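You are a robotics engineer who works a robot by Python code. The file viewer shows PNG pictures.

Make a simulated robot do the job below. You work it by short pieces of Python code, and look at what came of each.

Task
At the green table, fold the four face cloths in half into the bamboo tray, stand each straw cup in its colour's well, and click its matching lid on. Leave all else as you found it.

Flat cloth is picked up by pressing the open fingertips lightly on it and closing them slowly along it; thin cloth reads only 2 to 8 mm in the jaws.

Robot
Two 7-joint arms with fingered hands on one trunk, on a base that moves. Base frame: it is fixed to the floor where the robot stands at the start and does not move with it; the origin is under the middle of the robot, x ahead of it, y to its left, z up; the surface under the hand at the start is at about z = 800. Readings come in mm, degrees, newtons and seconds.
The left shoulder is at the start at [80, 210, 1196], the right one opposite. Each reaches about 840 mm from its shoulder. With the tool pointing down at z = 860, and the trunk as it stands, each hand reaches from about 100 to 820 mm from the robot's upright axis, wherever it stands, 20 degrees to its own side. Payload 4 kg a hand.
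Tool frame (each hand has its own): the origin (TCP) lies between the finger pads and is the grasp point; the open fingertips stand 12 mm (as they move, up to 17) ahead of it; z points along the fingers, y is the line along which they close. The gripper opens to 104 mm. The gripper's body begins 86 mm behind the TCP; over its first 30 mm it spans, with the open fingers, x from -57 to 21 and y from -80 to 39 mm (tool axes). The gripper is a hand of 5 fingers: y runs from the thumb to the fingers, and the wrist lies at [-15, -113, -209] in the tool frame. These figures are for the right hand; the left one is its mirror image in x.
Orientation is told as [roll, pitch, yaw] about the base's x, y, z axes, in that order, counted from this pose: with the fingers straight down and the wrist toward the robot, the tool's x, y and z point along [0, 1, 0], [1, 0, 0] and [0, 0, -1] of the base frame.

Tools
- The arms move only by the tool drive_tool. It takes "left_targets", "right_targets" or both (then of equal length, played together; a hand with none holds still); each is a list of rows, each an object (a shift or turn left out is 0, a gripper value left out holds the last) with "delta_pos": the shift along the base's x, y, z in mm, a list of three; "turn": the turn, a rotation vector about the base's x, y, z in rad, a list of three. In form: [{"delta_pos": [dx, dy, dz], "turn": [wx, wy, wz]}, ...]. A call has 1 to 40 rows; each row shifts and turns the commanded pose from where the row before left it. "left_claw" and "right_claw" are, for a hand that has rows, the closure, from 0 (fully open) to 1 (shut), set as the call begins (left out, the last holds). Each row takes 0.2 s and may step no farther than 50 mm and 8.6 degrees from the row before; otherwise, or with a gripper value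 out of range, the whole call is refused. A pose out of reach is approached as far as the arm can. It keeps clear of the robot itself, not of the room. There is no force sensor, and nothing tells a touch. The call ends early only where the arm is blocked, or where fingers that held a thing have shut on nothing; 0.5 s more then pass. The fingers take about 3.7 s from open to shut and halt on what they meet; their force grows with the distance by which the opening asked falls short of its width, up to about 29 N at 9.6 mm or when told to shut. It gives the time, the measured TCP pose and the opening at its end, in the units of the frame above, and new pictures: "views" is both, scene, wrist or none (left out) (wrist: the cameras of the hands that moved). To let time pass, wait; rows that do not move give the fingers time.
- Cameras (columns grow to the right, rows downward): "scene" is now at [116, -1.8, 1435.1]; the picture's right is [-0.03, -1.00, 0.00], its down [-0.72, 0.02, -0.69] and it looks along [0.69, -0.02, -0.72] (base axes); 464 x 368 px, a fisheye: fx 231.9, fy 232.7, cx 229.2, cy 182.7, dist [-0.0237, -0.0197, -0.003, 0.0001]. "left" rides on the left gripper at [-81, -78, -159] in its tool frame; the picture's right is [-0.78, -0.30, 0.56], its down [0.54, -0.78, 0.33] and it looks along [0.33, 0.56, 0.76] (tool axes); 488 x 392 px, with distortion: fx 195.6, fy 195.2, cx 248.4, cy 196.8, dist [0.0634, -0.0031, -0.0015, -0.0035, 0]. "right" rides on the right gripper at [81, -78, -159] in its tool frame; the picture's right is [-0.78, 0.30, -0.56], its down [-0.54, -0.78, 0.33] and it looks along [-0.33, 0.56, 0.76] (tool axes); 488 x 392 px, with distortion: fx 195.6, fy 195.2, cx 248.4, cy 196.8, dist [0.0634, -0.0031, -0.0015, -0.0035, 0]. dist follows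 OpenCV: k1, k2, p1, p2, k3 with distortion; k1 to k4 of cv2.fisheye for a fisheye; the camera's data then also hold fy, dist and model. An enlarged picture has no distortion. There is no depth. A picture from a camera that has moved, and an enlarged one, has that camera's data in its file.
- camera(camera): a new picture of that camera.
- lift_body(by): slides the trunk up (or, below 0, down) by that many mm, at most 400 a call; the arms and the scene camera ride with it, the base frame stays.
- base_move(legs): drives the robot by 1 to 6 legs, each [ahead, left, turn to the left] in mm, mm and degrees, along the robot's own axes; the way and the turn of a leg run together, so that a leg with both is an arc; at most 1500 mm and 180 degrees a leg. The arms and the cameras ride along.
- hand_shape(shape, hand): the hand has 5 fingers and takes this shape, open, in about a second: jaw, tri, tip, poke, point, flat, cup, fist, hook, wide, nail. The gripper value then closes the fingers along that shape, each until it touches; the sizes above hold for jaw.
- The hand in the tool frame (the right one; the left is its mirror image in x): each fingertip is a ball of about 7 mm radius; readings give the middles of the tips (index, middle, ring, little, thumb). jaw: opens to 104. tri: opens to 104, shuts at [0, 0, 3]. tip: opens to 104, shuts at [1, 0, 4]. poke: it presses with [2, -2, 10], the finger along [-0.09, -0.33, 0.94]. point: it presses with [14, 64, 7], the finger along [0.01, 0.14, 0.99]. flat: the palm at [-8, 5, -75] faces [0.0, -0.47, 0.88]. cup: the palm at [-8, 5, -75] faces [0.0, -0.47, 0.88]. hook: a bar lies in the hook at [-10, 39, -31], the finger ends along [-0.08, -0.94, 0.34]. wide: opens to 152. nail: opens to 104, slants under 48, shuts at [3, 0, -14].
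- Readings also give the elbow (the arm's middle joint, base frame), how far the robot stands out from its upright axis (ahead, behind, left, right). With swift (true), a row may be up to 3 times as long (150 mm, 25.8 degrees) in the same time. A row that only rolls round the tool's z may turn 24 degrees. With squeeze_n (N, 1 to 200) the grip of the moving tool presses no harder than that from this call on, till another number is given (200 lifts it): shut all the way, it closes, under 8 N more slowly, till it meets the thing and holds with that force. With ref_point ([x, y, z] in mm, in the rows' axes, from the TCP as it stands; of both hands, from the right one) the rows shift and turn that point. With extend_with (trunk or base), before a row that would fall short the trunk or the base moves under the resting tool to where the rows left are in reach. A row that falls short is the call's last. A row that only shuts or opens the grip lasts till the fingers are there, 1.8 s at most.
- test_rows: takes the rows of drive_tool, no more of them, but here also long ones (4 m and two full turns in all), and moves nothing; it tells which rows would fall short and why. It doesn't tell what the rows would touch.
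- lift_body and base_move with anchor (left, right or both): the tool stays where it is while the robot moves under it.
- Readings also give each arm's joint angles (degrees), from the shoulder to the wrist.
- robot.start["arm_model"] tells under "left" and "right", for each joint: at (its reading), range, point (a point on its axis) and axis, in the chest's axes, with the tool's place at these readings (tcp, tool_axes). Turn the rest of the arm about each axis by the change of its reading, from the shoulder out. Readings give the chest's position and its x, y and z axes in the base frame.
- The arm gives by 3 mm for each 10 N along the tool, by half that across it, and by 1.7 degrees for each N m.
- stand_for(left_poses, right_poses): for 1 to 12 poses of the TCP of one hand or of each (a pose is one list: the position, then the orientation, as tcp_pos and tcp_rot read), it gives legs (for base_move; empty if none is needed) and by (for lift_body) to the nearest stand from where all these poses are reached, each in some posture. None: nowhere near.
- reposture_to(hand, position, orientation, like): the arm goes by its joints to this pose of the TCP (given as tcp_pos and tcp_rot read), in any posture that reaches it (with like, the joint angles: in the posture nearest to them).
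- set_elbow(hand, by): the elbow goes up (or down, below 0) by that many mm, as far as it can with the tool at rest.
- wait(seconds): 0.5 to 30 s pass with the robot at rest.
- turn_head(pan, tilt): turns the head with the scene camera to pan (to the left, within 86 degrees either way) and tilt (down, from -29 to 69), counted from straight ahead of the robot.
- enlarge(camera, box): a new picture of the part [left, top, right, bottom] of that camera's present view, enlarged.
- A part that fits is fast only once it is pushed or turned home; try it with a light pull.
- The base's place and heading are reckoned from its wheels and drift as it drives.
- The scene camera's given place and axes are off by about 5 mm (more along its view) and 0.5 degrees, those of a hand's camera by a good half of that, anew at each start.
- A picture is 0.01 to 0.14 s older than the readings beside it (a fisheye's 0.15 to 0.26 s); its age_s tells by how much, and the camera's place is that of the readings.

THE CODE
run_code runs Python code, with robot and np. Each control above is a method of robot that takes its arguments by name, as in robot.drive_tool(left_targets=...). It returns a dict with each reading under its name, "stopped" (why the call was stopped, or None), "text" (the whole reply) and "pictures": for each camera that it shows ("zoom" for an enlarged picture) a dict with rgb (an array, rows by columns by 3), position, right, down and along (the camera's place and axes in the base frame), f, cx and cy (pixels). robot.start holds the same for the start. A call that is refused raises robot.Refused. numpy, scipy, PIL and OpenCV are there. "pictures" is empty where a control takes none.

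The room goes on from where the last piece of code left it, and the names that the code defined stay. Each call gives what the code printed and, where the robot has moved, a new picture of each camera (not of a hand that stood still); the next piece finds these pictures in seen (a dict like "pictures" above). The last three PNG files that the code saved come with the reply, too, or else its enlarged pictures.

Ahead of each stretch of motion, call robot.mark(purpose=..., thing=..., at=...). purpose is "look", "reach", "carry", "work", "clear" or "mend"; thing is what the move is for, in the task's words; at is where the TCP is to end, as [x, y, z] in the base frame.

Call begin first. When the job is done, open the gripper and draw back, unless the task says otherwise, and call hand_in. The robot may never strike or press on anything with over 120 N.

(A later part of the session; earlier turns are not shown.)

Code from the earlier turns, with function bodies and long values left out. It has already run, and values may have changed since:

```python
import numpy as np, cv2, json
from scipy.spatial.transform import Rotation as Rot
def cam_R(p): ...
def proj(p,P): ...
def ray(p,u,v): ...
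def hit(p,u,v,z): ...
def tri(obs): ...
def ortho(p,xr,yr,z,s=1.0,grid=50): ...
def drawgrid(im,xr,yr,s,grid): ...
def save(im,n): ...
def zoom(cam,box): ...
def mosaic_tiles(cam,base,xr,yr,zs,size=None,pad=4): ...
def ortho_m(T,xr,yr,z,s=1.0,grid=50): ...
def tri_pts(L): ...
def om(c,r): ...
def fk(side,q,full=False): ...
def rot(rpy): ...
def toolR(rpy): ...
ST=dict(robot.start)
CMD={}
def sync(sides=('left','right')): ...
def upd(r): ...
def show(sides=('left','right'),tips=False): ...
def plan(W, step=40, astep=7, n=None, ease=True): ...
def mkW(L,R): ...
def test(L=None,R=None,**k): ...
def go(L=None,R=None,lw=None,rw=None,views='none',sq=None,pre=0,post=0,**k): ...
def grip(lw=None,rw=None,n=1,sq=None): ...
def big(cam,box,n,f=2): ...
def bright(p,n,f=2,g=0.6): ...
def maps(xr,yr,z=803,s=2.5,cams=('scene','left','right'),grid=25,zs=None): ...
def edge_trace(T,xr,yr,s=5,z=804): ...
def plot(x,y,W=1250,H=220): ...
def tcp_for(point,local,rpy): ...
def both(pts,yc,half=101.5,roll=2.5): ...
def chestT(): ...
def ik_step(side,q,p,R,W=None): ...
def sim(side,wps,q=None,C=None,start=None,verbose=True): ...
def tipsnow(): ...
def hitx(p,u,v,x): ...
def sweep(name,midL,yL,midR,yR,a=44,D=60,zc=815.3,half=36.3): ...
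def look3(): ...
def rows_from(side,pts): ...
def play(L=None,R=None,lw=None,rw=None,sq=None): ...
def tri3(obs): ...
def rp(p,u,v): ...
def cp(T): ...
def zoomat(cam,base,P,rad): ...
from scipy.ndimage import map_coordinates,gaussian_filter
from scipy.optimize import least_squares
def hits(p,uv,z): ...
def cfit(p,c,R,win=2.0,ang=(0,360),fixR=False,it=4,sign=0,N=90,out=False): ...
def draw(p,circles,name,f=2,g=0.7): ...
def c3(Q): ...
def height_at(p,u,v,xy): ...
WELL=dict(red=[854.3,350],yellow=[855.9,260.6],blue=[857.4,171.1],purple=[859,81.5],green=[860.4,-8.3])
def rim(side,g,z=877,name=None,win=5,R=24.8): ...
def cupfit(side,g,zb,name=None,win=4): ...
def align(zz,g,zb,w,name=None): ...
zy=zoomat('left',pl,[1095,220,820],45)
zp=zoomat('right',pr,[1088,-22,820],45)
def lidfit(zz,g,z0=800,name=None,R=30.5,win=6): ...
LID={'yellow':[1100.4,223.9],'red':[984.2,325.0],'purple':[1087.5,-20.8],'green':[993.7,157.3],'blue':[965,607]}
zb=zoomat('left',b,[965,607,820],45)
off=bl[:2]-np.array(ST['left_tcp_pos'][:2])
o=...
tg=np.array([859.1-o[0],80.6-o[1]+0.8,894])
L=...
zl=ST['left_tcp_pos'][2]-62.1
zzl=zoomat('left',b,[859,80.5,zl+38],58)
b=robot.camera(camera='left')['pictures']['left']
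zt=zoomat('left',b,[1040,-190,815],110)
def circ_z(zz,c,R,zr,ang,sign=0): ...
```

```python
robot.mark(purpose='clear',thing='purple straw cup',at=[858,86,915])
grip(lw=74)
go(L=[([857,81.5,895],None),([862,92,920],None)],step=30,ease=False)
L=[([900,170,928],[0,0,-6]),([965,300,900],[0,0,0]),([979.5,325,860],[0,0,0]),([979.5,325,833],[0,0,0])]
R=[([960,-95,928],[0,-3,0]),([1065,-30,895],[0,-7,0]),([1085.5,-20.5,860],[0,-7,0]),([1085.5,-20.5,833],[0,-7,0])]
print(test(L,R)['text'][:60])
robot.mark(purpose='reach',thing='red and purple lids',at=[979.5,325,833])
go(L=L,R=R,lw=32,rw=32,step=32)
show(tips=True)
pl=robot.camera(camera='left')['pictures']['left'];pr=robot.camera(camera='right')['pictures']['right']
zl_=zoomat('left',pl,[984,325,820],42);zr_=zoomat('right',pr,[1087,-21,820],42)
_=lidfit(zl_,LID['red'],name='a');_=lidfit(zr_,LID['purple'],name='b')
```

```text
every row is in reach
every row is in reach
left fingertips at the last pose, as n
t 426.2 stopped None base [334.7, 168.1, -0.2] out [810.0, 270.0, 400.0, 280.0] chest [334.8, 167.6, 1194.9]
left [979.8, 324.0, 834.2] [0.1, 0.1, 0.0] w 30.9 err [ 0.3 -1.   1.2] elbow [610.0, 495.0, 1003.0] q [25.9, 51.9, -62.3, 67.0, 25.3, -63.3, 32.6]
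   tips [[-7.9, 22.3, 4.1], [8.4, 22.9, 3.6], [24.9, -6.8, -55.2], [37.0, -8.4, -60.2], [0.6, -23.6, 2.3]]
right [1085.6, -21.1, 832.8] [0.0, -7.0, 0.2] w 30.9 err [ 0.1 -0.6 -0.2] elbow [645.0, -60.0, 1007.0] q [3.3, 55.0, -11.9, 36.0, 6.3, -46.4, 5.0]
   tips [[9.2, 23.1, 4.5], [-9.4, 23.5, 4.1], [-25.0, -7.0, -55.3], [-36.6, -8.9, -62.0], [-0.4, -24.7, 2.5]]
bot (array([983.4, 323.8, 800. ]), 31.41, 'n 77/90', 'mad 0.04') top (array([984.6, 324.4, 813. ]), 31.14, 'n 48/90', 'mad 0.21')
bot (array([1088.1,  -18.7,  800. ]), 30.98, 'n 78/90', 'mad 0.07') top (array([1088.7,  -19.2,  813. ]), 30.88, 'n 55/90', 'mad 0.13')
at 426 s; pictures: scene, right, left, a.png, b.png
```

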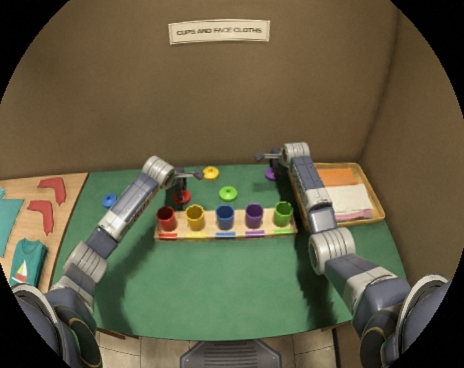

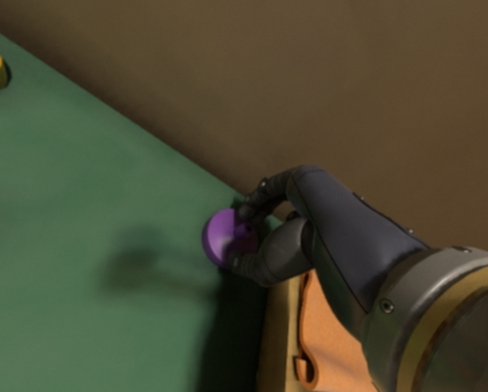

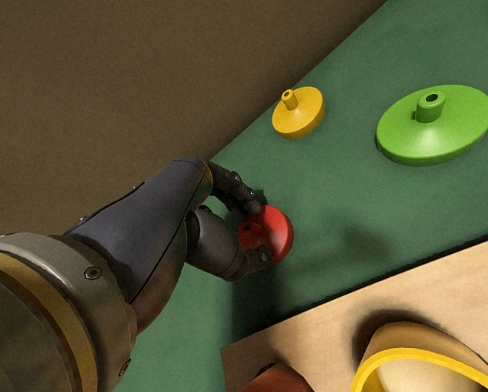

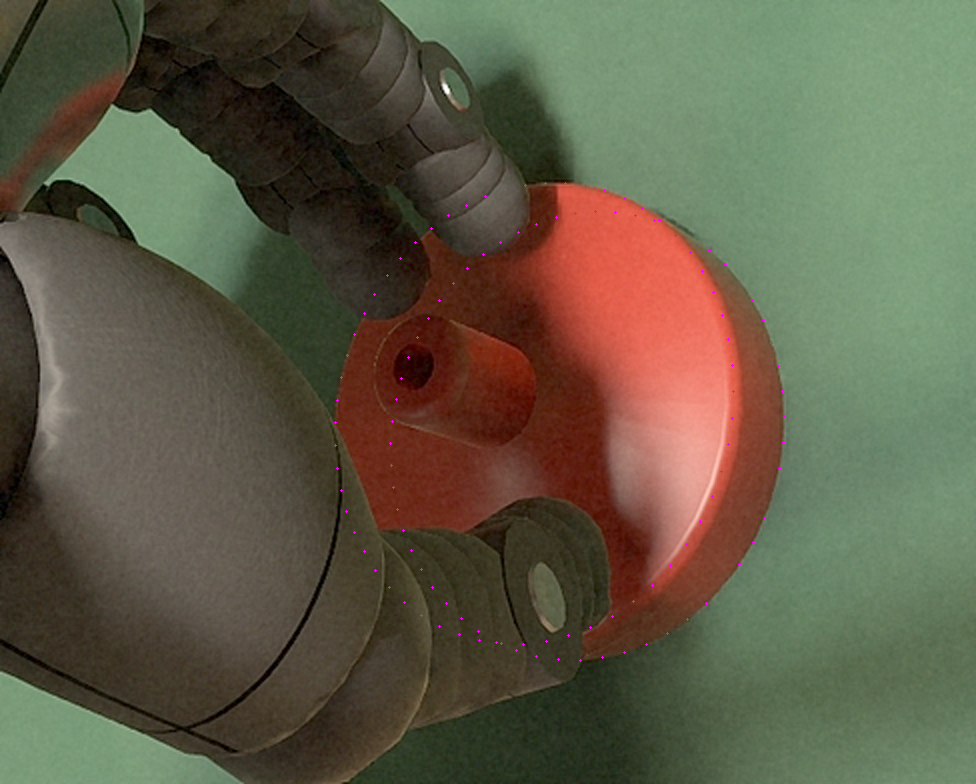

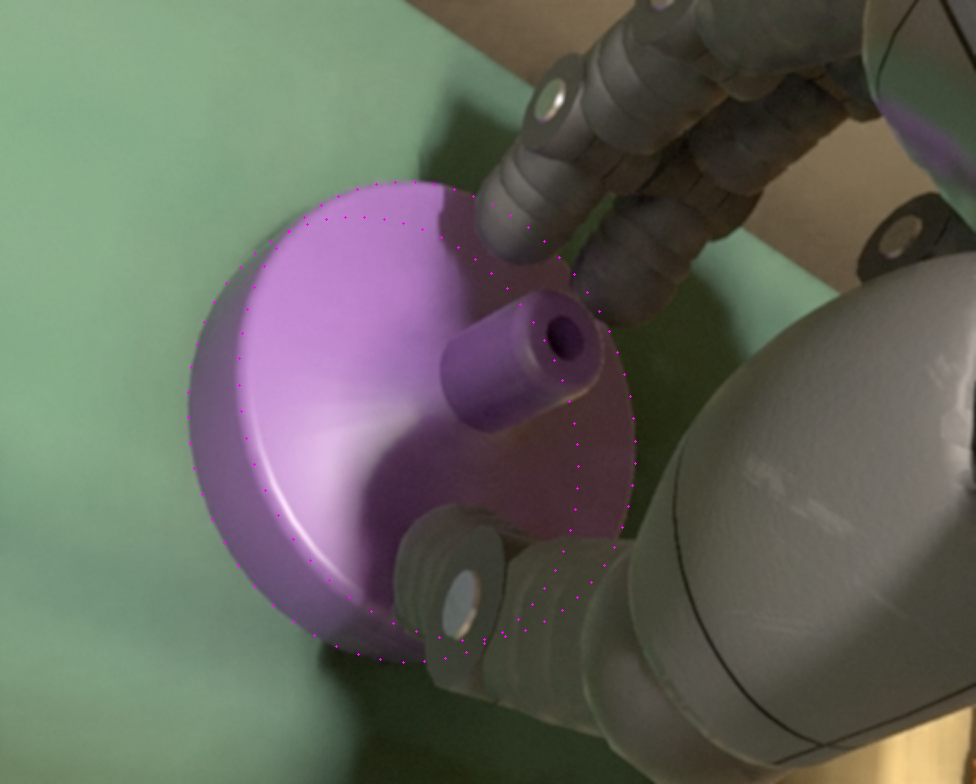

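```python
robot.mark(purpose='reach',thing='red and purple lids',at=[979.5,325,832])
go(L=[([979.5,325,831.8],None)],R=[([1085.7,-18.8,832.8],None)],n=1)
grip(lw=0,rw=0,sq=12)
show(tips=True)
pl=robot.camera(camera='left')['pictures']['left'];pr=robot.camera(camera='right')['pictures']['right']
zl_=zoomat('left',pl,[984,325,820],42);zr_=zoomat('right',pr,[1087,-21,820],42)
_=lidfit(zl_,[983.5,324],name='a');_=lidfit(zr_,[1088,-19],name='b')
```

```text
t 428.5 stopped None base [334.7, 168.1, -0.2] out [800.0, 270.0, 400.0, 280.0] chest [334.9, 167.6, 1194.9]
left [980.1, 324.0, 833.4] [0.1, 0.0, -0.1] w 4.8 err [ 0.6 -1.   1.6] elbow [609.0, 494.0, 1003.0] q [25.9, 51.9, -62.3, 66.9, 25.2, -63.2, 32.5]
   tips [[-8.1, 4.7, 3.0], [9.0, 11.5, 5.0], [25.4, -7.0, -61.5], [36.3, -8.3, -66.8], [-0.9, -11.2, 3.0]]
right [1086.0, -20.0, 832.9] [0.0, -7.0, 0.2] w 6.0 err [ 0.3 -1.2  0.1] elbow [645.0, -59.0, 1007.0] q [3.2, 55.1, -11.9, 35.9, 6.2, -46.3, 5.1]
   tips [[9.2, 10.1, 4.2], [-9.3, 9.1, 3.2], [-24.7, -6.9, -59.7], [-35.4, -7.4, -64.4], [-0.7, -10.9, 3.0]]
bot (array([981.4, 324.2, 800. ]), 31.75, 'n 85/90', 'mad 0.07') top (array([987.9, 327.3, 813. ]), 27.27, 'n 52/90', 'mad 0.23')
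bot (array([1087.2,  -19.8,  800. ]), 31.08, 'n 85/90', 'mad 0.07') top (array([1087.,  -20.,  813.]), 31.56, 'n 49/90', 'mad 0.16')
at 429 s; pictures: scene, right, left, a.png, b.png
```

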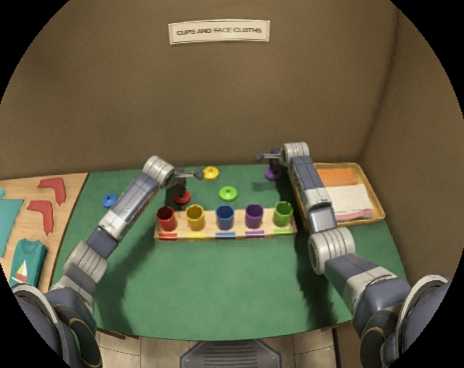

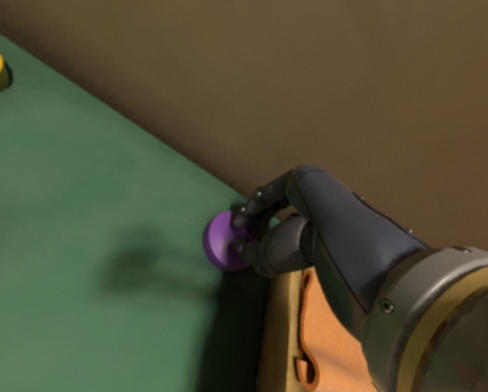

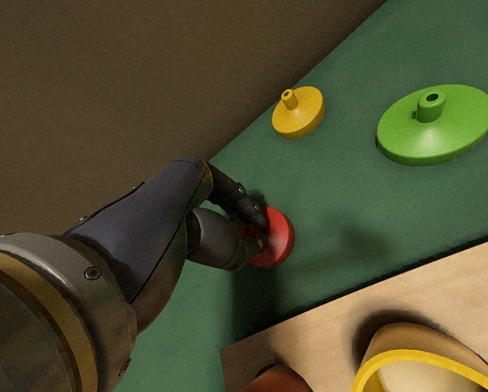

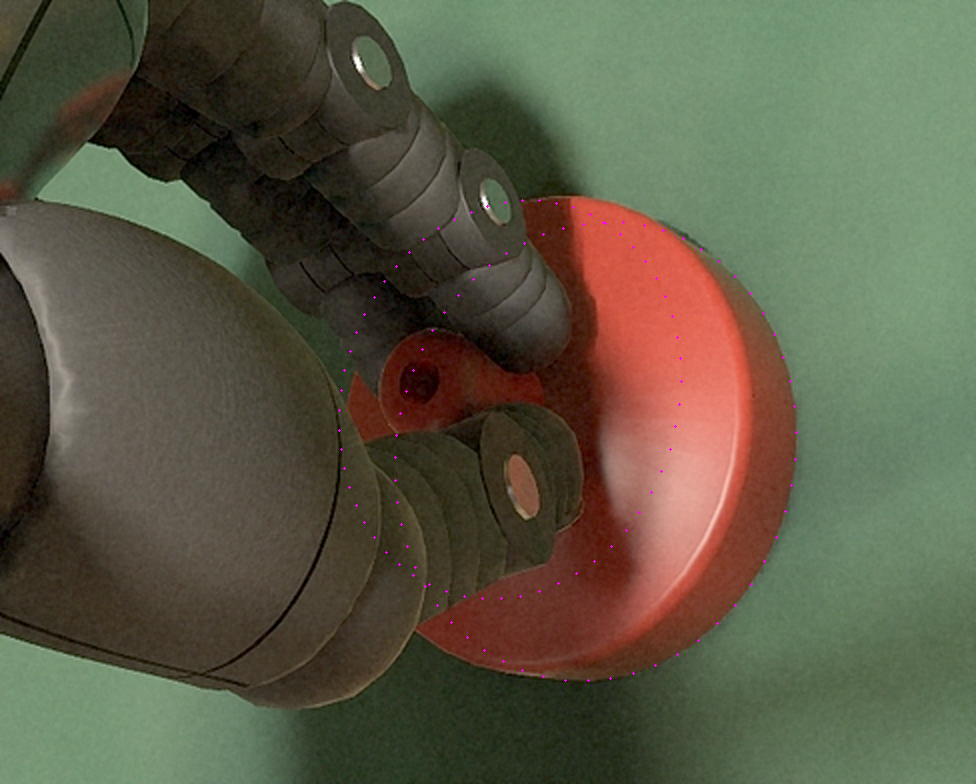

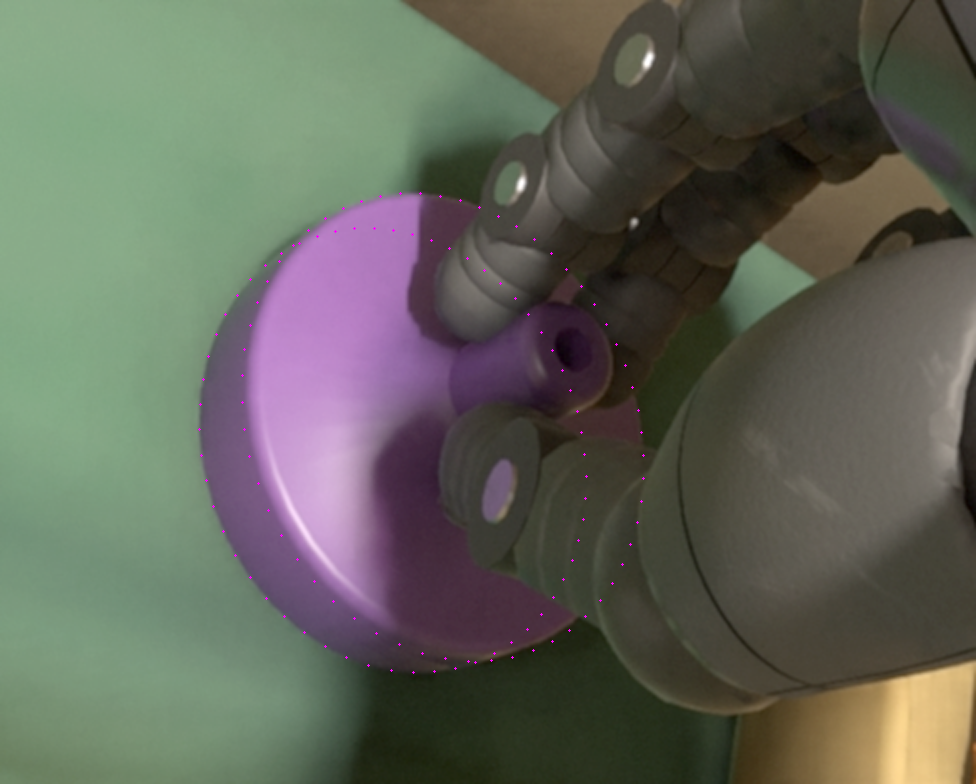

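```python
def lidpose(zz,g,z0,name=None,win=3,extra=()):
    d=zz['position'][:2]-np.array(g[:2]);a0=np.degrees(np.arctan2(d[1],d[0]))
    bot=cfit(zz,[g[0],g[1],z0],31.3,win=win,sign=0,it=6,fixR=True,ang=(a0-65,a0+75))
    hole=cfit(zz,[bot[0][0],bot[0][1],z0+39],2.9,win=2.0,sign=1,it=6,fixR=True)
    print('lid bot',bot,'hole',hole,'lean',np.degrees((hole[0]-bot[0])[:2]/39))
    if name: draw(zz,[(bot[0],31.3),(hole[0],2.9)]+list(extra),name)
    return bot[0],hole[0]
bl,hl=lidpose(zl_,[981.4,324.2],800);br,hr=lidpose(zr_,[1087.2,-19.8],800)
OFF={'left':bl-np.array(ST['left_tcp_pos']),'right':br-np.array(ST['right_tcp_pos'])};print(OFF)
# lid bottom 12 mm over the rim (884.5)
zL=896.5-OFF['left'][2]-1.4;zR=896.5-OFF['right'][2]
tL=[854-OFF['left'][0],350.2-OFF['left'][1]+0.8,zL];tR=[857.4-OFF['right'][0],80.7-OFF['right'][1]+0.8,zR]
L=[([978,325,865],None),([950,331,925],None),([885,344,942],None),(tL,None)]
R=[([1080,-17,865],None),([1010,15,925],None),([890,68,944],None),(tR,None)]
print(tL,tR,test(L,R)['text'][:60])
robot.mark(purpose='carry',thing='red and purple lids',at=[float(x) for x in tL])
go(L=L,R=R,step=30)
show(tips=True)
pl=robot.camera(camera='left')['pictures']['left'];pr=robot.camera(camera='right')['pictures']['right']
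cl=np.array(ST['left_tcp_pos'])+OFF['left'];cr=np.array(ST['right_tcp_pos'])+OFF['right'];print(cl,cr)
zl_=zoomat('left',pl,cl+[0,0,8],46);zr_=zoomat('right',pr,cr+[0,0,8],46)
bl,hl=lidpose(zl_,cl,cl[2],'a',win=1.5);br,hr=lidpose(zr_,cr,cr[2],'b',win=1.5)
```

```text
lid bot (array([981. , 323.8, 800. ]), 31.3, 'n 87/90', 'mad 0.07') hole (array([981.9, 324.6, 839. ]), 2.9, 'n 83/90', 'mad 0.10') lean [1.3 1.3]
lid bot (array([1087.5,  -19.9,  800. ]), 31.3, 'n 90/90', 'mad 0.07') hole (array([1087.4,  -19.8,  839. ]), 2.9, 'n 86/90', 'mad 0.11') lean [-0.   0.2]
{'left': array([  0.9,  -0.2, -33.4]), 'right': array([  1.5,   0.1, -32.9])}
every row is in reach
[np.float64(853.08), np.float64(351.24), np.float64(928.5)] [np.float64(855.93), np.float64(81.42), np.float64(929.4)] every row is in reach
left fingertips at the last pose, as n
t 431.6 stopped None base [334.7, 168.1, -0.2] out [570.0, 270.0, 450.0, 280.0] chest [333.4, 168.1, 1194.0]
left [852.9, 350.3, 929.9] [0.1, 0.0, -0.1] w 4.8 err [-0.2 -0.9  1.4] elbow [550.0, 540.0, 983.0] q [44.3, 46.9, -64.5, 105.5, 26.2, -89.0, 33.9]
   tips [[-8.1, 4.7, 3.0], [9.0, 10.0, 5.4], [25.1, -4.2, -66.7], [36.9, -6.8, -70.2], [0.5, -11.7, 3.6]]
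right [855.5, 81.4, 929.8] [0.0, -7.1, 0.2] w 6.0 err [-0.4 -0.   0.4] elbow [525.0, -40.0, 916.0] q [-4.4, 25.9, -18.6, 105.9, -8.6, -89.5, 21.0]
   tips [[9.1, 8.9, 4.1], [-9.3, 9.2, 3.4], [-24.6, -6.0, -66.4], [-36.7, -5.9, -69.7], [-0.2, -10.8, 2.2]]
[853.8 350.1 896.5] [857.   81.5 896.9]
lid bot (array([853.4, 349.7, 896.5]), 31.3, 'n 64/90', 'mad 0.08') hole (array([855.1, 351. , 935.5]), 2.9, 'n 89/90', 'mad 0.07') lean [2.6 1.9]
lid bot (array([857. ,  80.8, 896.9]), 31.3, 'n 77/90', 'mad 0.07') hole (array([857. ,  81.5, 935.9]), 2.9, 'n 75/90', 'mad 0.13') lean [-0.   0.9]
at 432 s; pictures: scene, right, left, a.png, b.png
```

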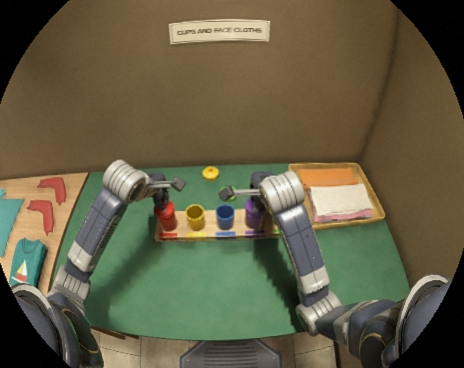

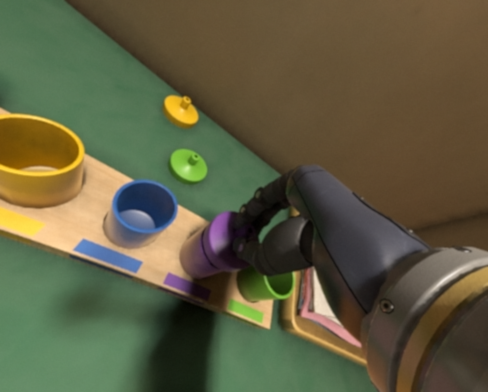

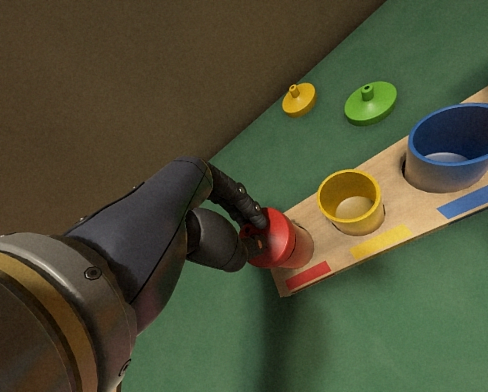

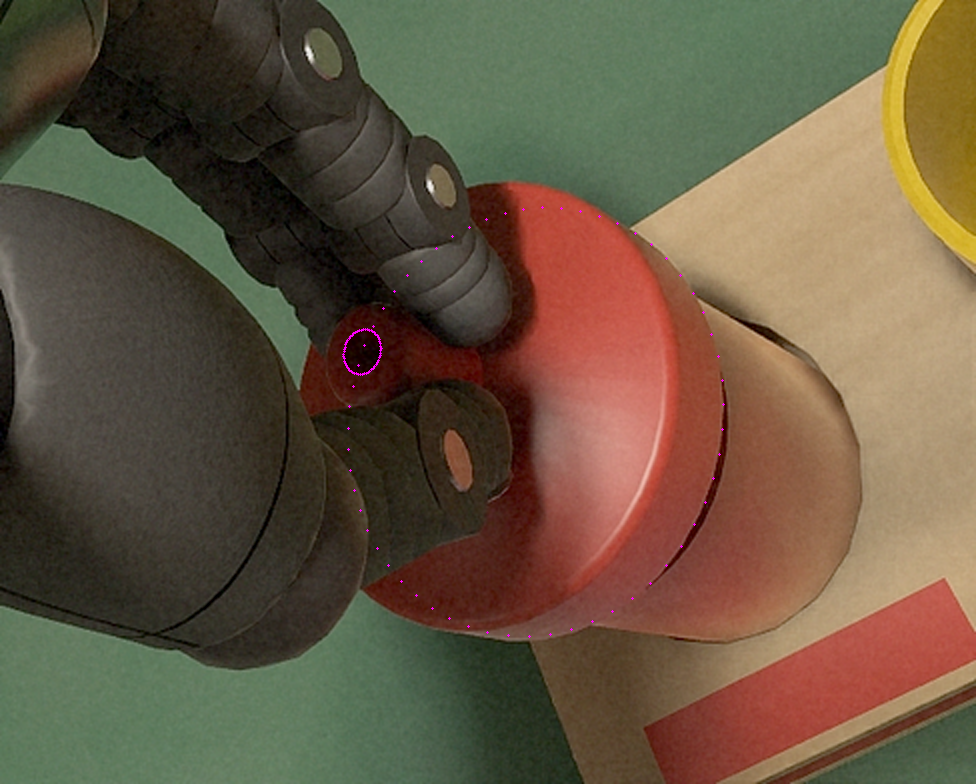

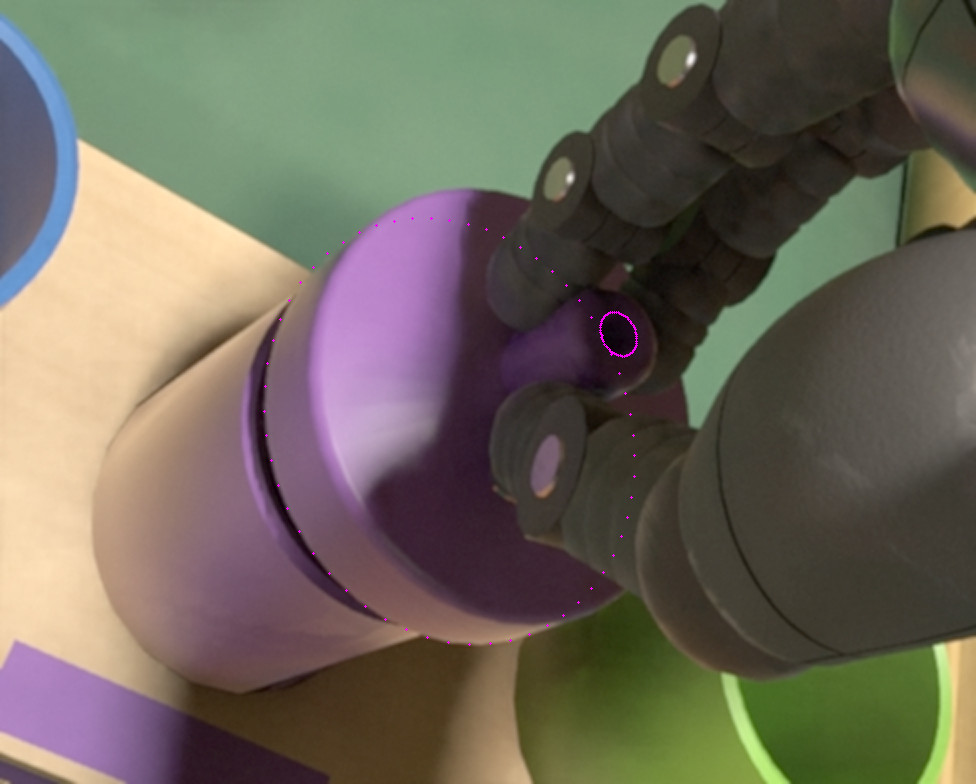

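```python
def cupunder(zz,g,zr=884.3,half=35):
    d=zz['position'][:2]-np.array(g[:2]);a0=np.arctan2(d[1],d[0]);D=np.linalg.norm(d)
    u=d/D;v=np.array([-u[1],u[0]])
    im=gaussian_filter(zz['rgb'].astype(float),(0.8,0.8,0))
    def prof(Pf,s):
        V=np.array([[map_coordinates(im[...,j],proj(zz,Pf(x)).T[::-1],order=1,mode='nearest').mean() for j in range(3)] for x in s])
        return V
    s=np.arange(-3,3.01,0.05)
    th=a0+np.radians(np.linspace(-half,half,30));e=np.stack([np.cos(th),np.sin(th),0*th],1)
    V=prof(lambda x:np.r_[np.array(g[:2])+x*u,zr]+24.8*e,s);gr=np.gradient(V.sum(1));du=s[gr.argmax()]
    lat=[]
    for sg in(1,-1):
        a=a0+sg*np.arccos(27.8/D);n=np.array([np.cos(a),np.sin(a),0]);zs=np.linspace(838,868,30)
        V=prof(lambda x:np.array([[g[0],g[1],z] for z in zs])+(27.8+x)*n,s);k=np.linalg.norm(np.gradient(V,axis=0),axis=1).argmax();lat.append((n[:2],s[k]))
    dv=(lat[0][1]-lat[1][1])/((lat[0][0]-lat[1][0])@v)
    c=np.array(g[:2])+du*u+dv*v
    print('cup',c.round(2),'du %.2f dv %.2f'%(du,dv),'sides',[round(l[1],2) for l in lat]);return c
cL=cupunder(zl_,[854,350.3],half=20);cR=cupunder(zr_,[857.4,80.7])
draw(zl_,[([*cL,884.3],24.8),([*cL,884.3],27.8),([*cL,850],27.8)],'a');draw(zr_,[([*cR,884.3],24.8),([*cR,884.3],27.8),([*cR,850],27.8)],'b')
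# rims of the free cups, for later
for s,p,ks in(('left',pl,['yellow','blue']),('right',pr,['blue','yellow'])):
    for k in ks:
        zz=zoomat(s,p,[WELL[k][0],WELL[k][1],884],40);print(s,k,cfit(zz,[WELL[k][0],WELL[k][1],884.3],24.8,win=3,sign=1,it=6))
```

```text
cup [851.6 348.4] du 3.00 dv -0.39 sides [np.float64(0.1), np.float64(0.85)]
cup [855.9  83.6] du 3.00 dv -1.33 sides [np.float64(-0.8), np.float64(1.8)]
left yellow (array([857.1, 259.6, 884.3]), 25.19, 'n 90/90', 'mad 0.03')
left blue (array([857. , 168.4, 884.3]), 25.16, 'n 52/90', 'mad 0.04')
right blue (array([855.8, 169.7, 884.3]), 24.83, 'n 71/90', 'mad 0.04')
right yellow (array([856.2, 260.2, 884.3]), 24.96, 'n 53/90', 'mad 0.07')
at 432 s; pictures: a.png, b.png
```

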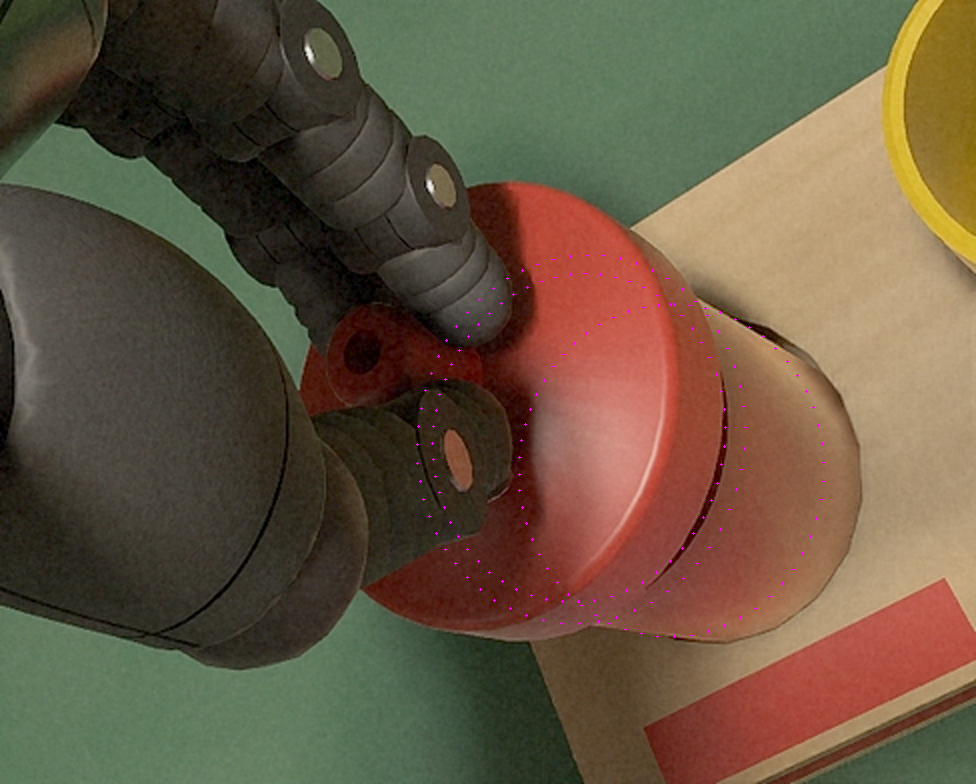

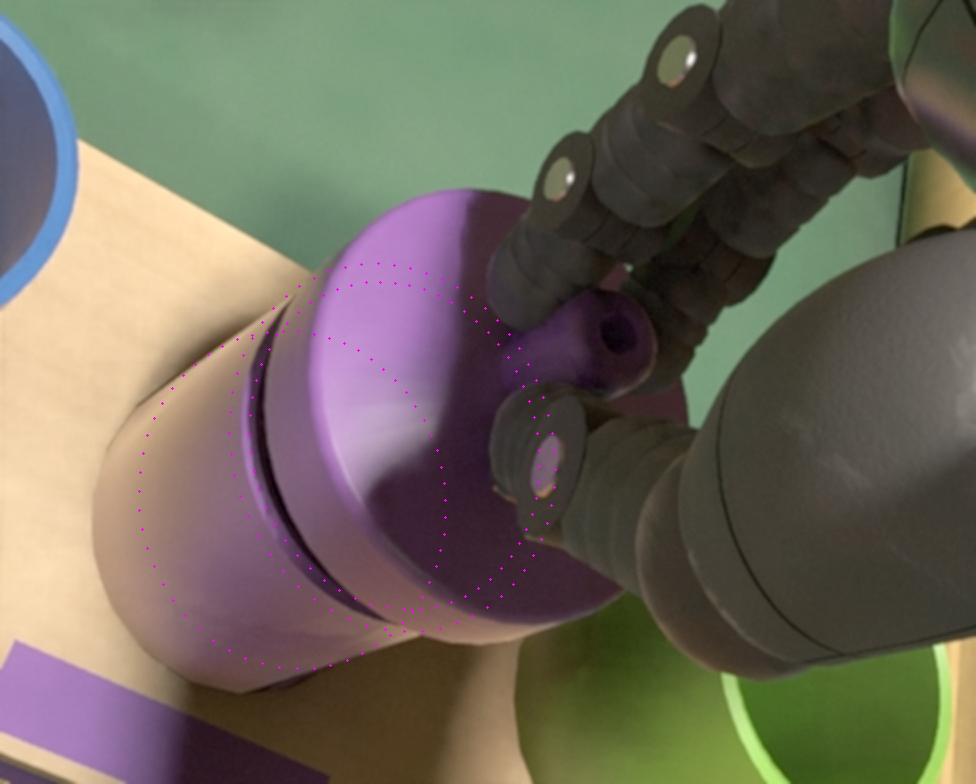

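```python
def cupunder(zz,g,zr=884.3,half=35,R=27.8):
    d=zz['position'][:2]-np.array(g[:2]);a0=np.arctan2(d[1],d[0]);D=np.linalg.norm(d)
    u=d/D;v=np.array([-u[1],u[0]])
    im=gaussian_filter(zz['rgb'].astype(float),(0.8,0.8,0))
    def prof(Pf,s):
        return np.array([[map_coordinates(im[...,j],proj(zz,Pf(x)).T[::-1],order=1,mode='nearest').mean() for j in range(3)] for x in s])
    s=np.arange(-2.5,2.51,0.05);lat=[]
    for sg in(1,-1):
        a=a0+sg*np.arccos(27.8/D);n=np.array([np.cos(a),np.sin(a),0]);zs=np.linspace(838,868,30)
        V=prof(lambda x:np.array([[g[0],g[1],z] for z in zs])+(27.8+x)*n,s);k=np.linalg.norm(np.gradient(V,axis=0),axis=1).argmax();lat.append((n[:2],s[k]))
    dv=(lat[0][1]-lat[1][1])/((lat[0][0]-lat[1][0])@v)
    th=a0+np.radians(np.linspace(-half,half,30));e=np.stack([np.cos(th),np.sin(th),0*th],1)
    s=np.arange(-5,4.01,0.05)
    V=prof(lambda x:np.r_[np.array(g[:2])+x*u+dv*v,zr]+R*e,s);gr=np.gradient(V.sum(1))
    pk=[(round(float(s[i]),2),round(float(gr[i]),1)) for i in range(1,len(s)-1) if abs(gr[i])>0.6 and abs(gr[i])>=abs(gr[i-1]) and abs(gr[i])>abs(gr[i+1])]
    cand=[p for p in pk if p[1]>0 and p[0]>-2];du=max(cand,key=lambda p:p[1])[0] if cand else 0
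    c=np.array(g[:2])+du*u+dv*v
    print('cup',c.round(2),'du %.2f dv %.2f'%(du,dv),'sides',[round(float(l[1]),2) for l in lat],'peaks',pk,'u',u.round(2));return c
cL=cupunder(zl_,[854,350.3],half=20);cR=cupunder(zr_,[857.4,80.7],half=25)
draw(zl_,[([*cL,884.3],27.8),([*cL,850],27.8)],'a');draw(zr_,[([*cR,884.3],24.8),([*cR,884.3],27.8),([*cR,850],27.8)],'b')
zz=zoomat('right',pr,[854,350,884],60);bright(zz,'c',2,0.7)
```

```text
cup [853.5 350.4] du 0.25 dv -0.39 sides [0.1, 0.85] peaks [(-0.75, -10.5), (0.25, 9.2)] u [-0.7 -0.7]
cup [859.1  81.1] du -1.05 dv -1.33 sides [-0.8, 1.8] peaks [(-2.8, -8.4), (-2.7, -8.5), (-1.05, 6.7), (-0.15, 6.1), (1.15, -2.0)] u [-0.8  0.6]
at 432 s; pictures: a.png, b.png, c.png
```

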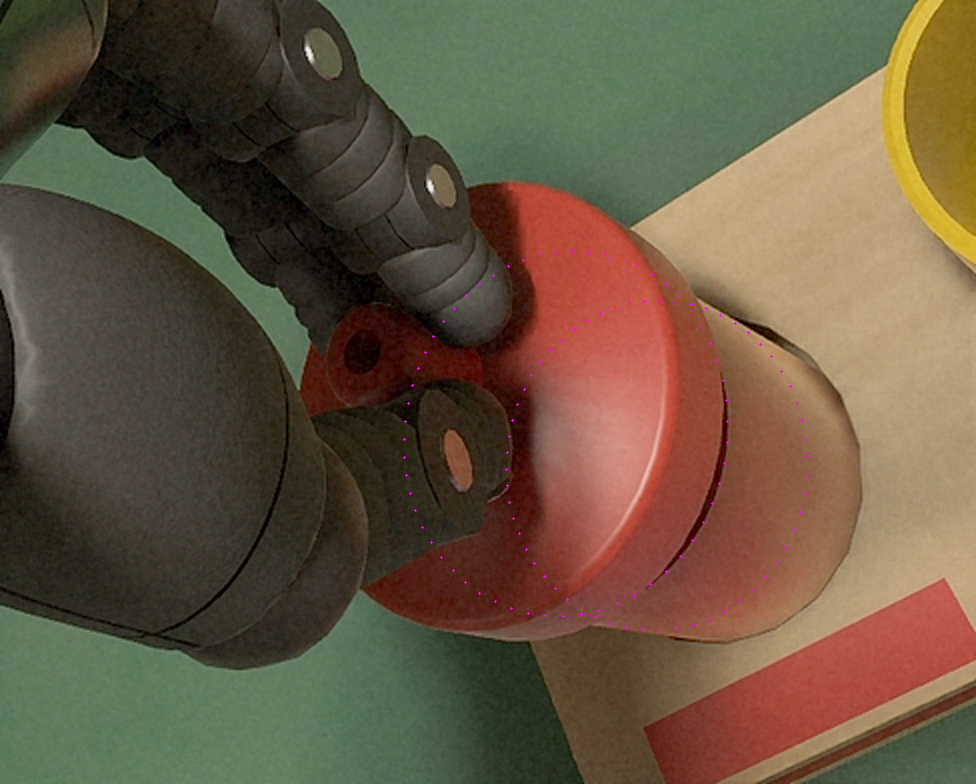

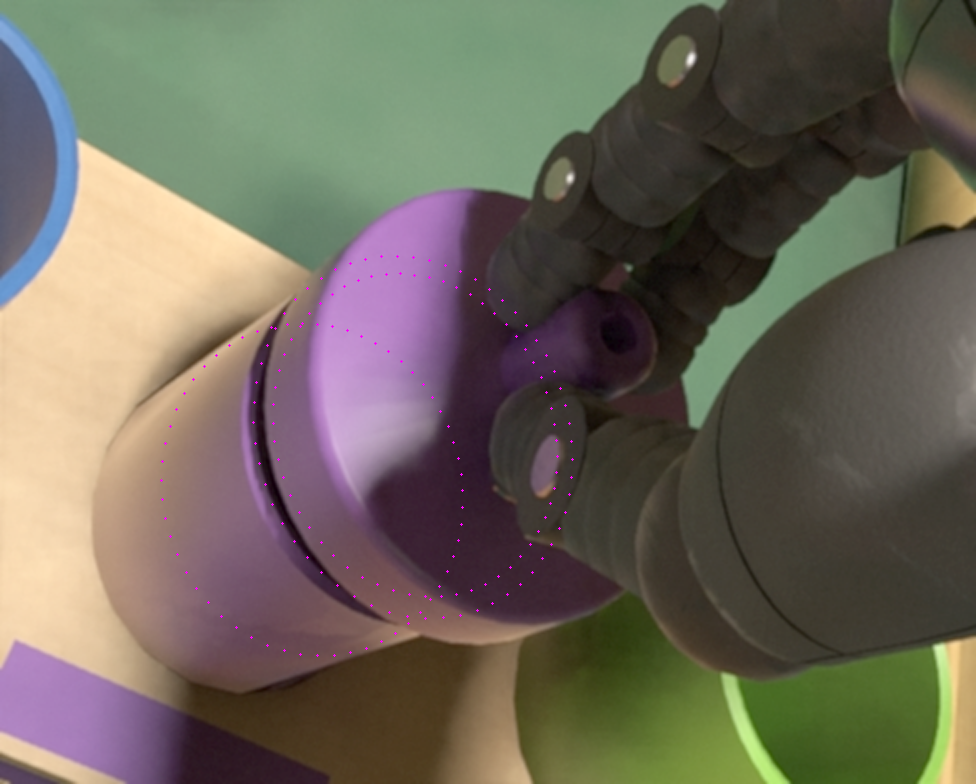

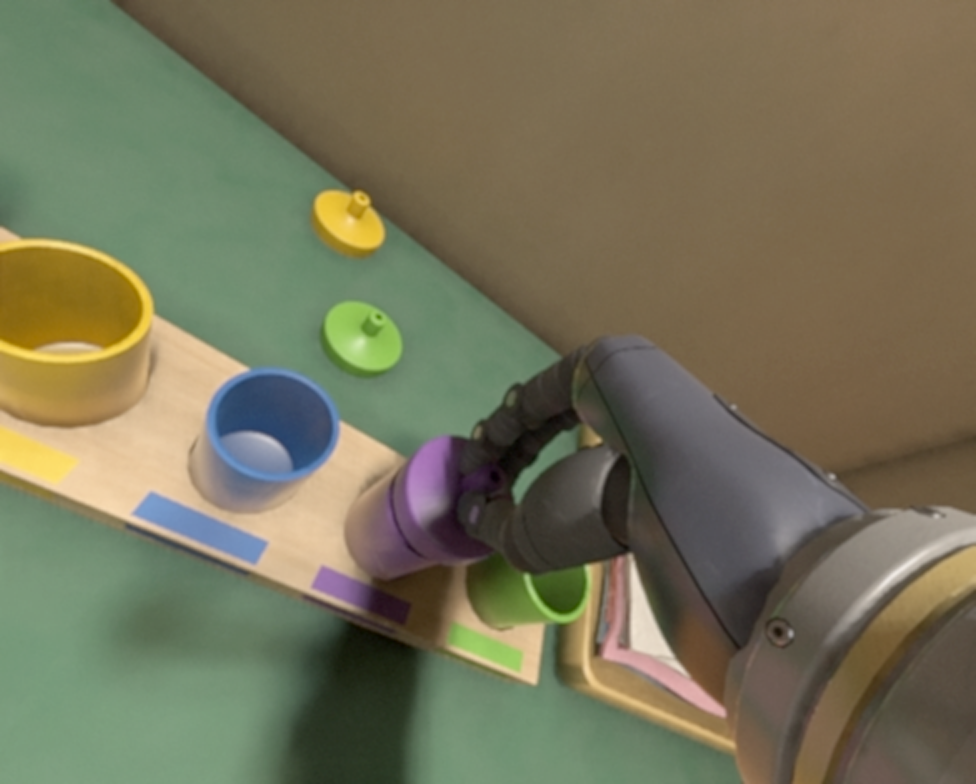

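```python
def lid5(zz,g,z0,name=None,win=1.5,quiet=False):
    d=zz['position'][:2]-np.array(g[:2]);a0=np.degrees(np.arctan2(d[1],d[0]))
    bot=cfit(zz,[g[0],g[1],z0],31.3,win=win,sign=0,it=4,fixR=True,ang=(a0-65,a0+75),out=True);U=bot[-1]
    hole=cfit(zz,[bot[0][0],bot[0][1],z0+39],2.9,win=2.5,sign=1,it=6,fixR=True)[0]
    D=np.array([ray(zz,u,v) for u,v in U]);O=zz['position']
    def f(x):
        n=np.array([x[0],x[1],1.]);n/=np.linalg.norm(n);c=hole-39*n
        t=((c-O)@n)/(D@n);return np.linalg.norm(O+D*t[:,None]-c,axis=1)-31.3
    r=least_squares(f,[0,0],loss='cauchy',f_scale=0.2);n=np.array([*r.x,1.]);n/=np.linalg.norm(n);c=hole-39*n
    print('lid centre',c.round(2),'hole',hole,'lean deg',np.degrees(r.x).round(2),'mad %.2f'%np.median(np.abs(r.fun)))
    return c,np.degrees(r.x),hole
print(ray(zl_,100,100))
a=lid5(zl_,cl,cl[2]);b=lid5(zr_,cr,cr[2])
print('table refs');_=lid5(zy,LID['yellow'],800);_=lid5(zb,LID['blue'],800);_=lid5(zp,LID['purple'],800)
```

```text
[ 0.5  0.5 -0.7]
lid centre [852.3 349.1 896.6] hole [855.1 351.  935.5] lean deg [4.1 2.7] mad 0.07
lid centre [857.1  80.6 896.9] hole [857.   81.5 935.9] lean deg [-0.2  1.3] mad 0.07
table refs
lid centre [1099.7  224.5  800. ] hole [1100.5  223.8  839. ] lean deg [ 1.2 -1.1] mad 0.06
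lid centre [965.9 616.9 800. ] hole [967.5 616.9 839. ] lean deg [2.4 0.1] mad 0.08
lid centre [1086.2  -20.8  800. ] hole [1087.3  -21.   839. ] lean deg [ 1.7 -0.3] mad 0.10
at 432 s; pictures: none, as the robot has not moved
```

```python
pL=CMD['left'][0].copy()+[-0.6,0,0];pR=CMD['right'][0].copy()+[0.9,0.3,0]
rL=[1,-2.2,0];rR=[1,-7,0]
robot.mark(purpose='carry',thing='red and purple lids onto their cups',at=[float(x) for x in pL+[0,0,-20]])
go(L=[(pL+[0,0,-7],rL),(pL+[0,0,-20],rL)],R=[(pR+[0,0,-7],rR),(pR+[0,0,-20],rR)],step=6)
show(tips=True)
def lidview(side,c,name,z0=None,win=2.5):
    p=robot.camera(camera=side)['pictures'][side];cc=np.array(ST[side+'_tcp_pos'])+OFF[side]
    z0=cc[2] if z0 is None else z0
    zz=zoomat(side,p,[c[0],c[1],z0+5],48);print(side,'assumed lid bottom z %.1f'%z0);lidpose(zz,c,z0,None,win=win);bright(zz,name,2,0.7);return zz
zl_=lidview('left',[853.5,350],'a');zr_=lidview('right',[858,81.5],'b')
```

```text
t 433.1 stopped None base [334.7, 168.1, -0.2] out [570.0, 270.0, 440.0, 280.0] chest [333.1, 167.9, 1194.4]
left [852.1, 350.1, 910.7] [0.9, -2.1, -0.1] w 2.7 err [-0.4 -1.1  2.2] elbow [533.0, 538.0, 972.0] q [47.1, 43.4, -68.8, 106.2, 21.5, -84.7, 33.9]
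   tips [[-8.8, 5.3, 3.5], [9.0, 10.0, 5.4], [25.1, -4.2, -66.7], [36.9, -6.8, -70.2], [0.5, -11.7, 3.6]]
right [856.5, 81.6, 910.1] [0.8, -7.0, 0.1] w 3.9 err [-0.3 -0.1  0.7] elbow [512.0, -42.0, 911.0] q [-3.9, 23.1, -18.5, 104.6, -8.5, -85.3, 21.4]
   tips [[9.1, 8.9, 4.1], [-9.0, 9.4, 3.2], [-24.6, -6.0, -66.4], [-36.7, -5.9, -69.7], [0.3, -10.3, 2.9]]
left assumed lid bottom z 877.3
lid bot (array([853.6, 349.3, 877.3]), 31.3, 'n 86/90', 'mad 0.10') hole (array([854.3, 350.1, 916.3]), 2.9, 'n 87/90', 'mad 0.05') lean [1.  1.2]
right assumed lid bottom z 877.2
lid bot (array([857.6,  81.5, 877.2]), 31.3, 'n 85/90', 'mad 0.07') hole (array([857.4,  81.5, 916.2]), 2.9, 'n 67/90', 'mad 0.14') lean [-0.2 -0. ]
at 433 s; pictures: scene, right, left, a.png, b.png
```

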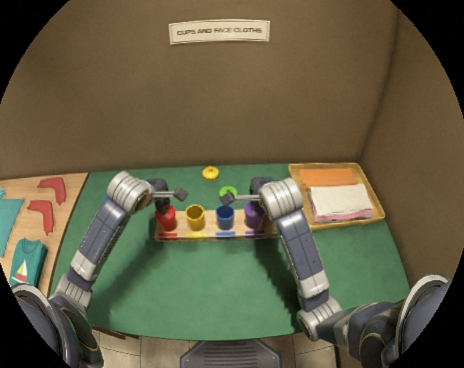

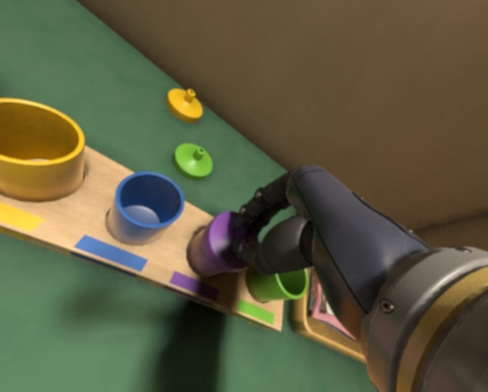

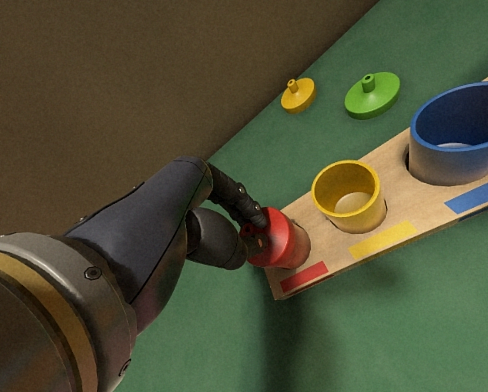

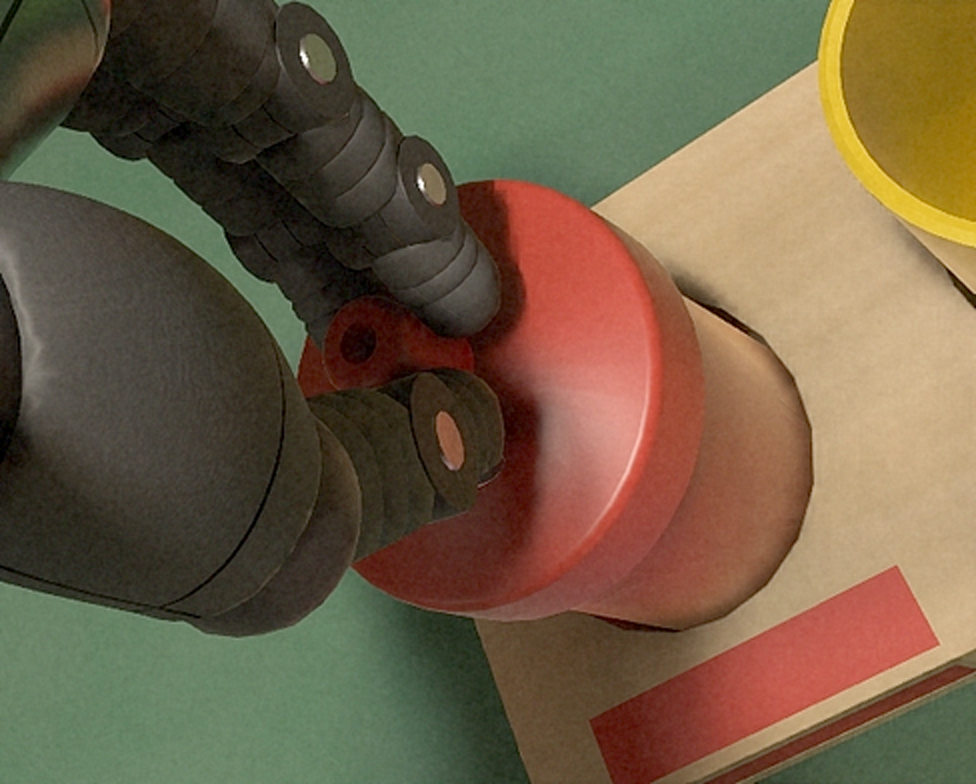

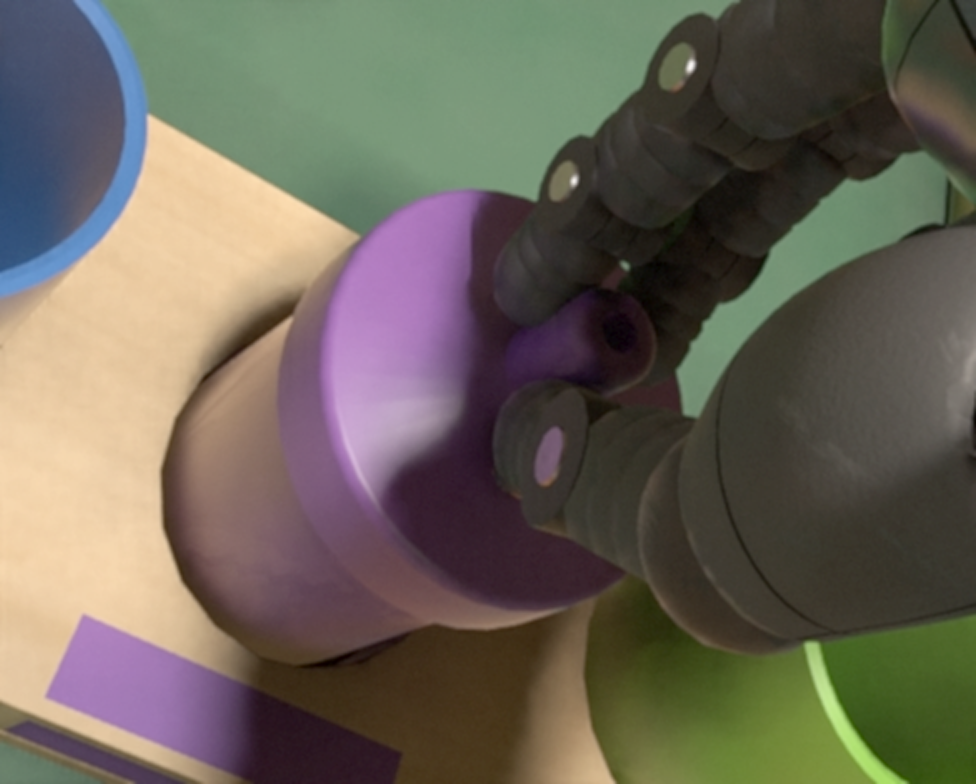

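```python
def lidz(side,c,zg,name=None):
    # height of the lid from its lower edge and its hole, with the place c kept
    p=robot.camera(camera=side)['pictures'][side];zz=zoomat(side,p,[c[0],c[1],zg+5],48)
    b,h=lidpose(zz,c,zg,None,win=3.5);O=zz['position'];out=[]
    for P in(b,h):
        d=P-O;t=((np.array(c[:2])-O[:2])@d[:2])/(d[:2]@d[:2]);out.append((O+t*d)[2])
    print(side,'lid bottom z %.1f, by hole %.1f'%(out[0],out[1]-39),'tcp z',ST[side+'_tcp_pos'][2],'cmd z %.1f'%CMD[side][0][2])
    if name: bright(zz,name,2,0.7)
    return out
robot.mark(purpose='work',thing='press the red and purple lids home',at=[float(x) for x in CMD['left'][0]+[0,0,-8]])
go(L=[(CMD['left'][0]+[0,0,-8],None)],R=[(CMD['right'][0]+[0,0,-8],None)],step=4,ease=False)
show(tips=True)
_=lidz('left',[853.6,349.3],875,'a');_=lidz('right',[857.6,81.5],875,'b')
```

```text
t 433.9 stopped None base [334.7, 168.1, -0.2] out [570.0, 270.0, 440.0, 280.0] chest [330.1, 167.3, 1194.8]
left [851.6, 349.4, 908.1] [0.8, -2.6, -0.2] w 5.7 err [-0.9 -1.8  7.6] elbow [530.0, 536.0, 970.0] q [47.4, 42.7, -69.2, 105.8, 20.9, -83.5, 33.5]
   tips [[-8.3, 4.6, 3.3], [9.4, 10.2, 4.4], [25.1, -4.2, -66.7], [36.9, -6.8, -70.2], [0.1, -11.2, 2.0]]
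right [856.0, 81.3, 908.2] [0.9, -7.5, 0.1] w 5.1 err [-0.8 -0.4  6.8] elbow [509.0, -42.0, 910.0] q [-3.8, 22.5, -18.5, 104.3, -8.7, -84.0, 21.5]
   tips [[9.1, 8.9, 4.1], [-8.5, 9.0, 3.2], [-24.6, -6.0, -66.4], [-36.7, -5.9, -69.7], [-0.7, -9.7, 3.3]]
lid bot (array([854. , 350.1, 875. ]), 31.3, 'n 85/90', 'mad 0.14') hole (array([855.1, 351.3, 914. ]), 2.9, 'n 90/90', 'mad 0.07') lean [1.6 1.7]
left lid bottom z 876.3, by hole 877.9 tcp z 908.1 cmd z 900.5
lid bot (array([858.5,  81. , 875. ]), 31.3, 'n 86/90', 'mad 0.07') hole (array([859. ,  80.5, 914. ]), 2.9, 'n 73/90', 'mad 0.11') lean [ 0.8 -0.7]
right lid bottom z 876.4, by hole 876.9 tcp z 908.2 cmd z 901.4
at 434 s; pictures: scene, a.png, b.png
```

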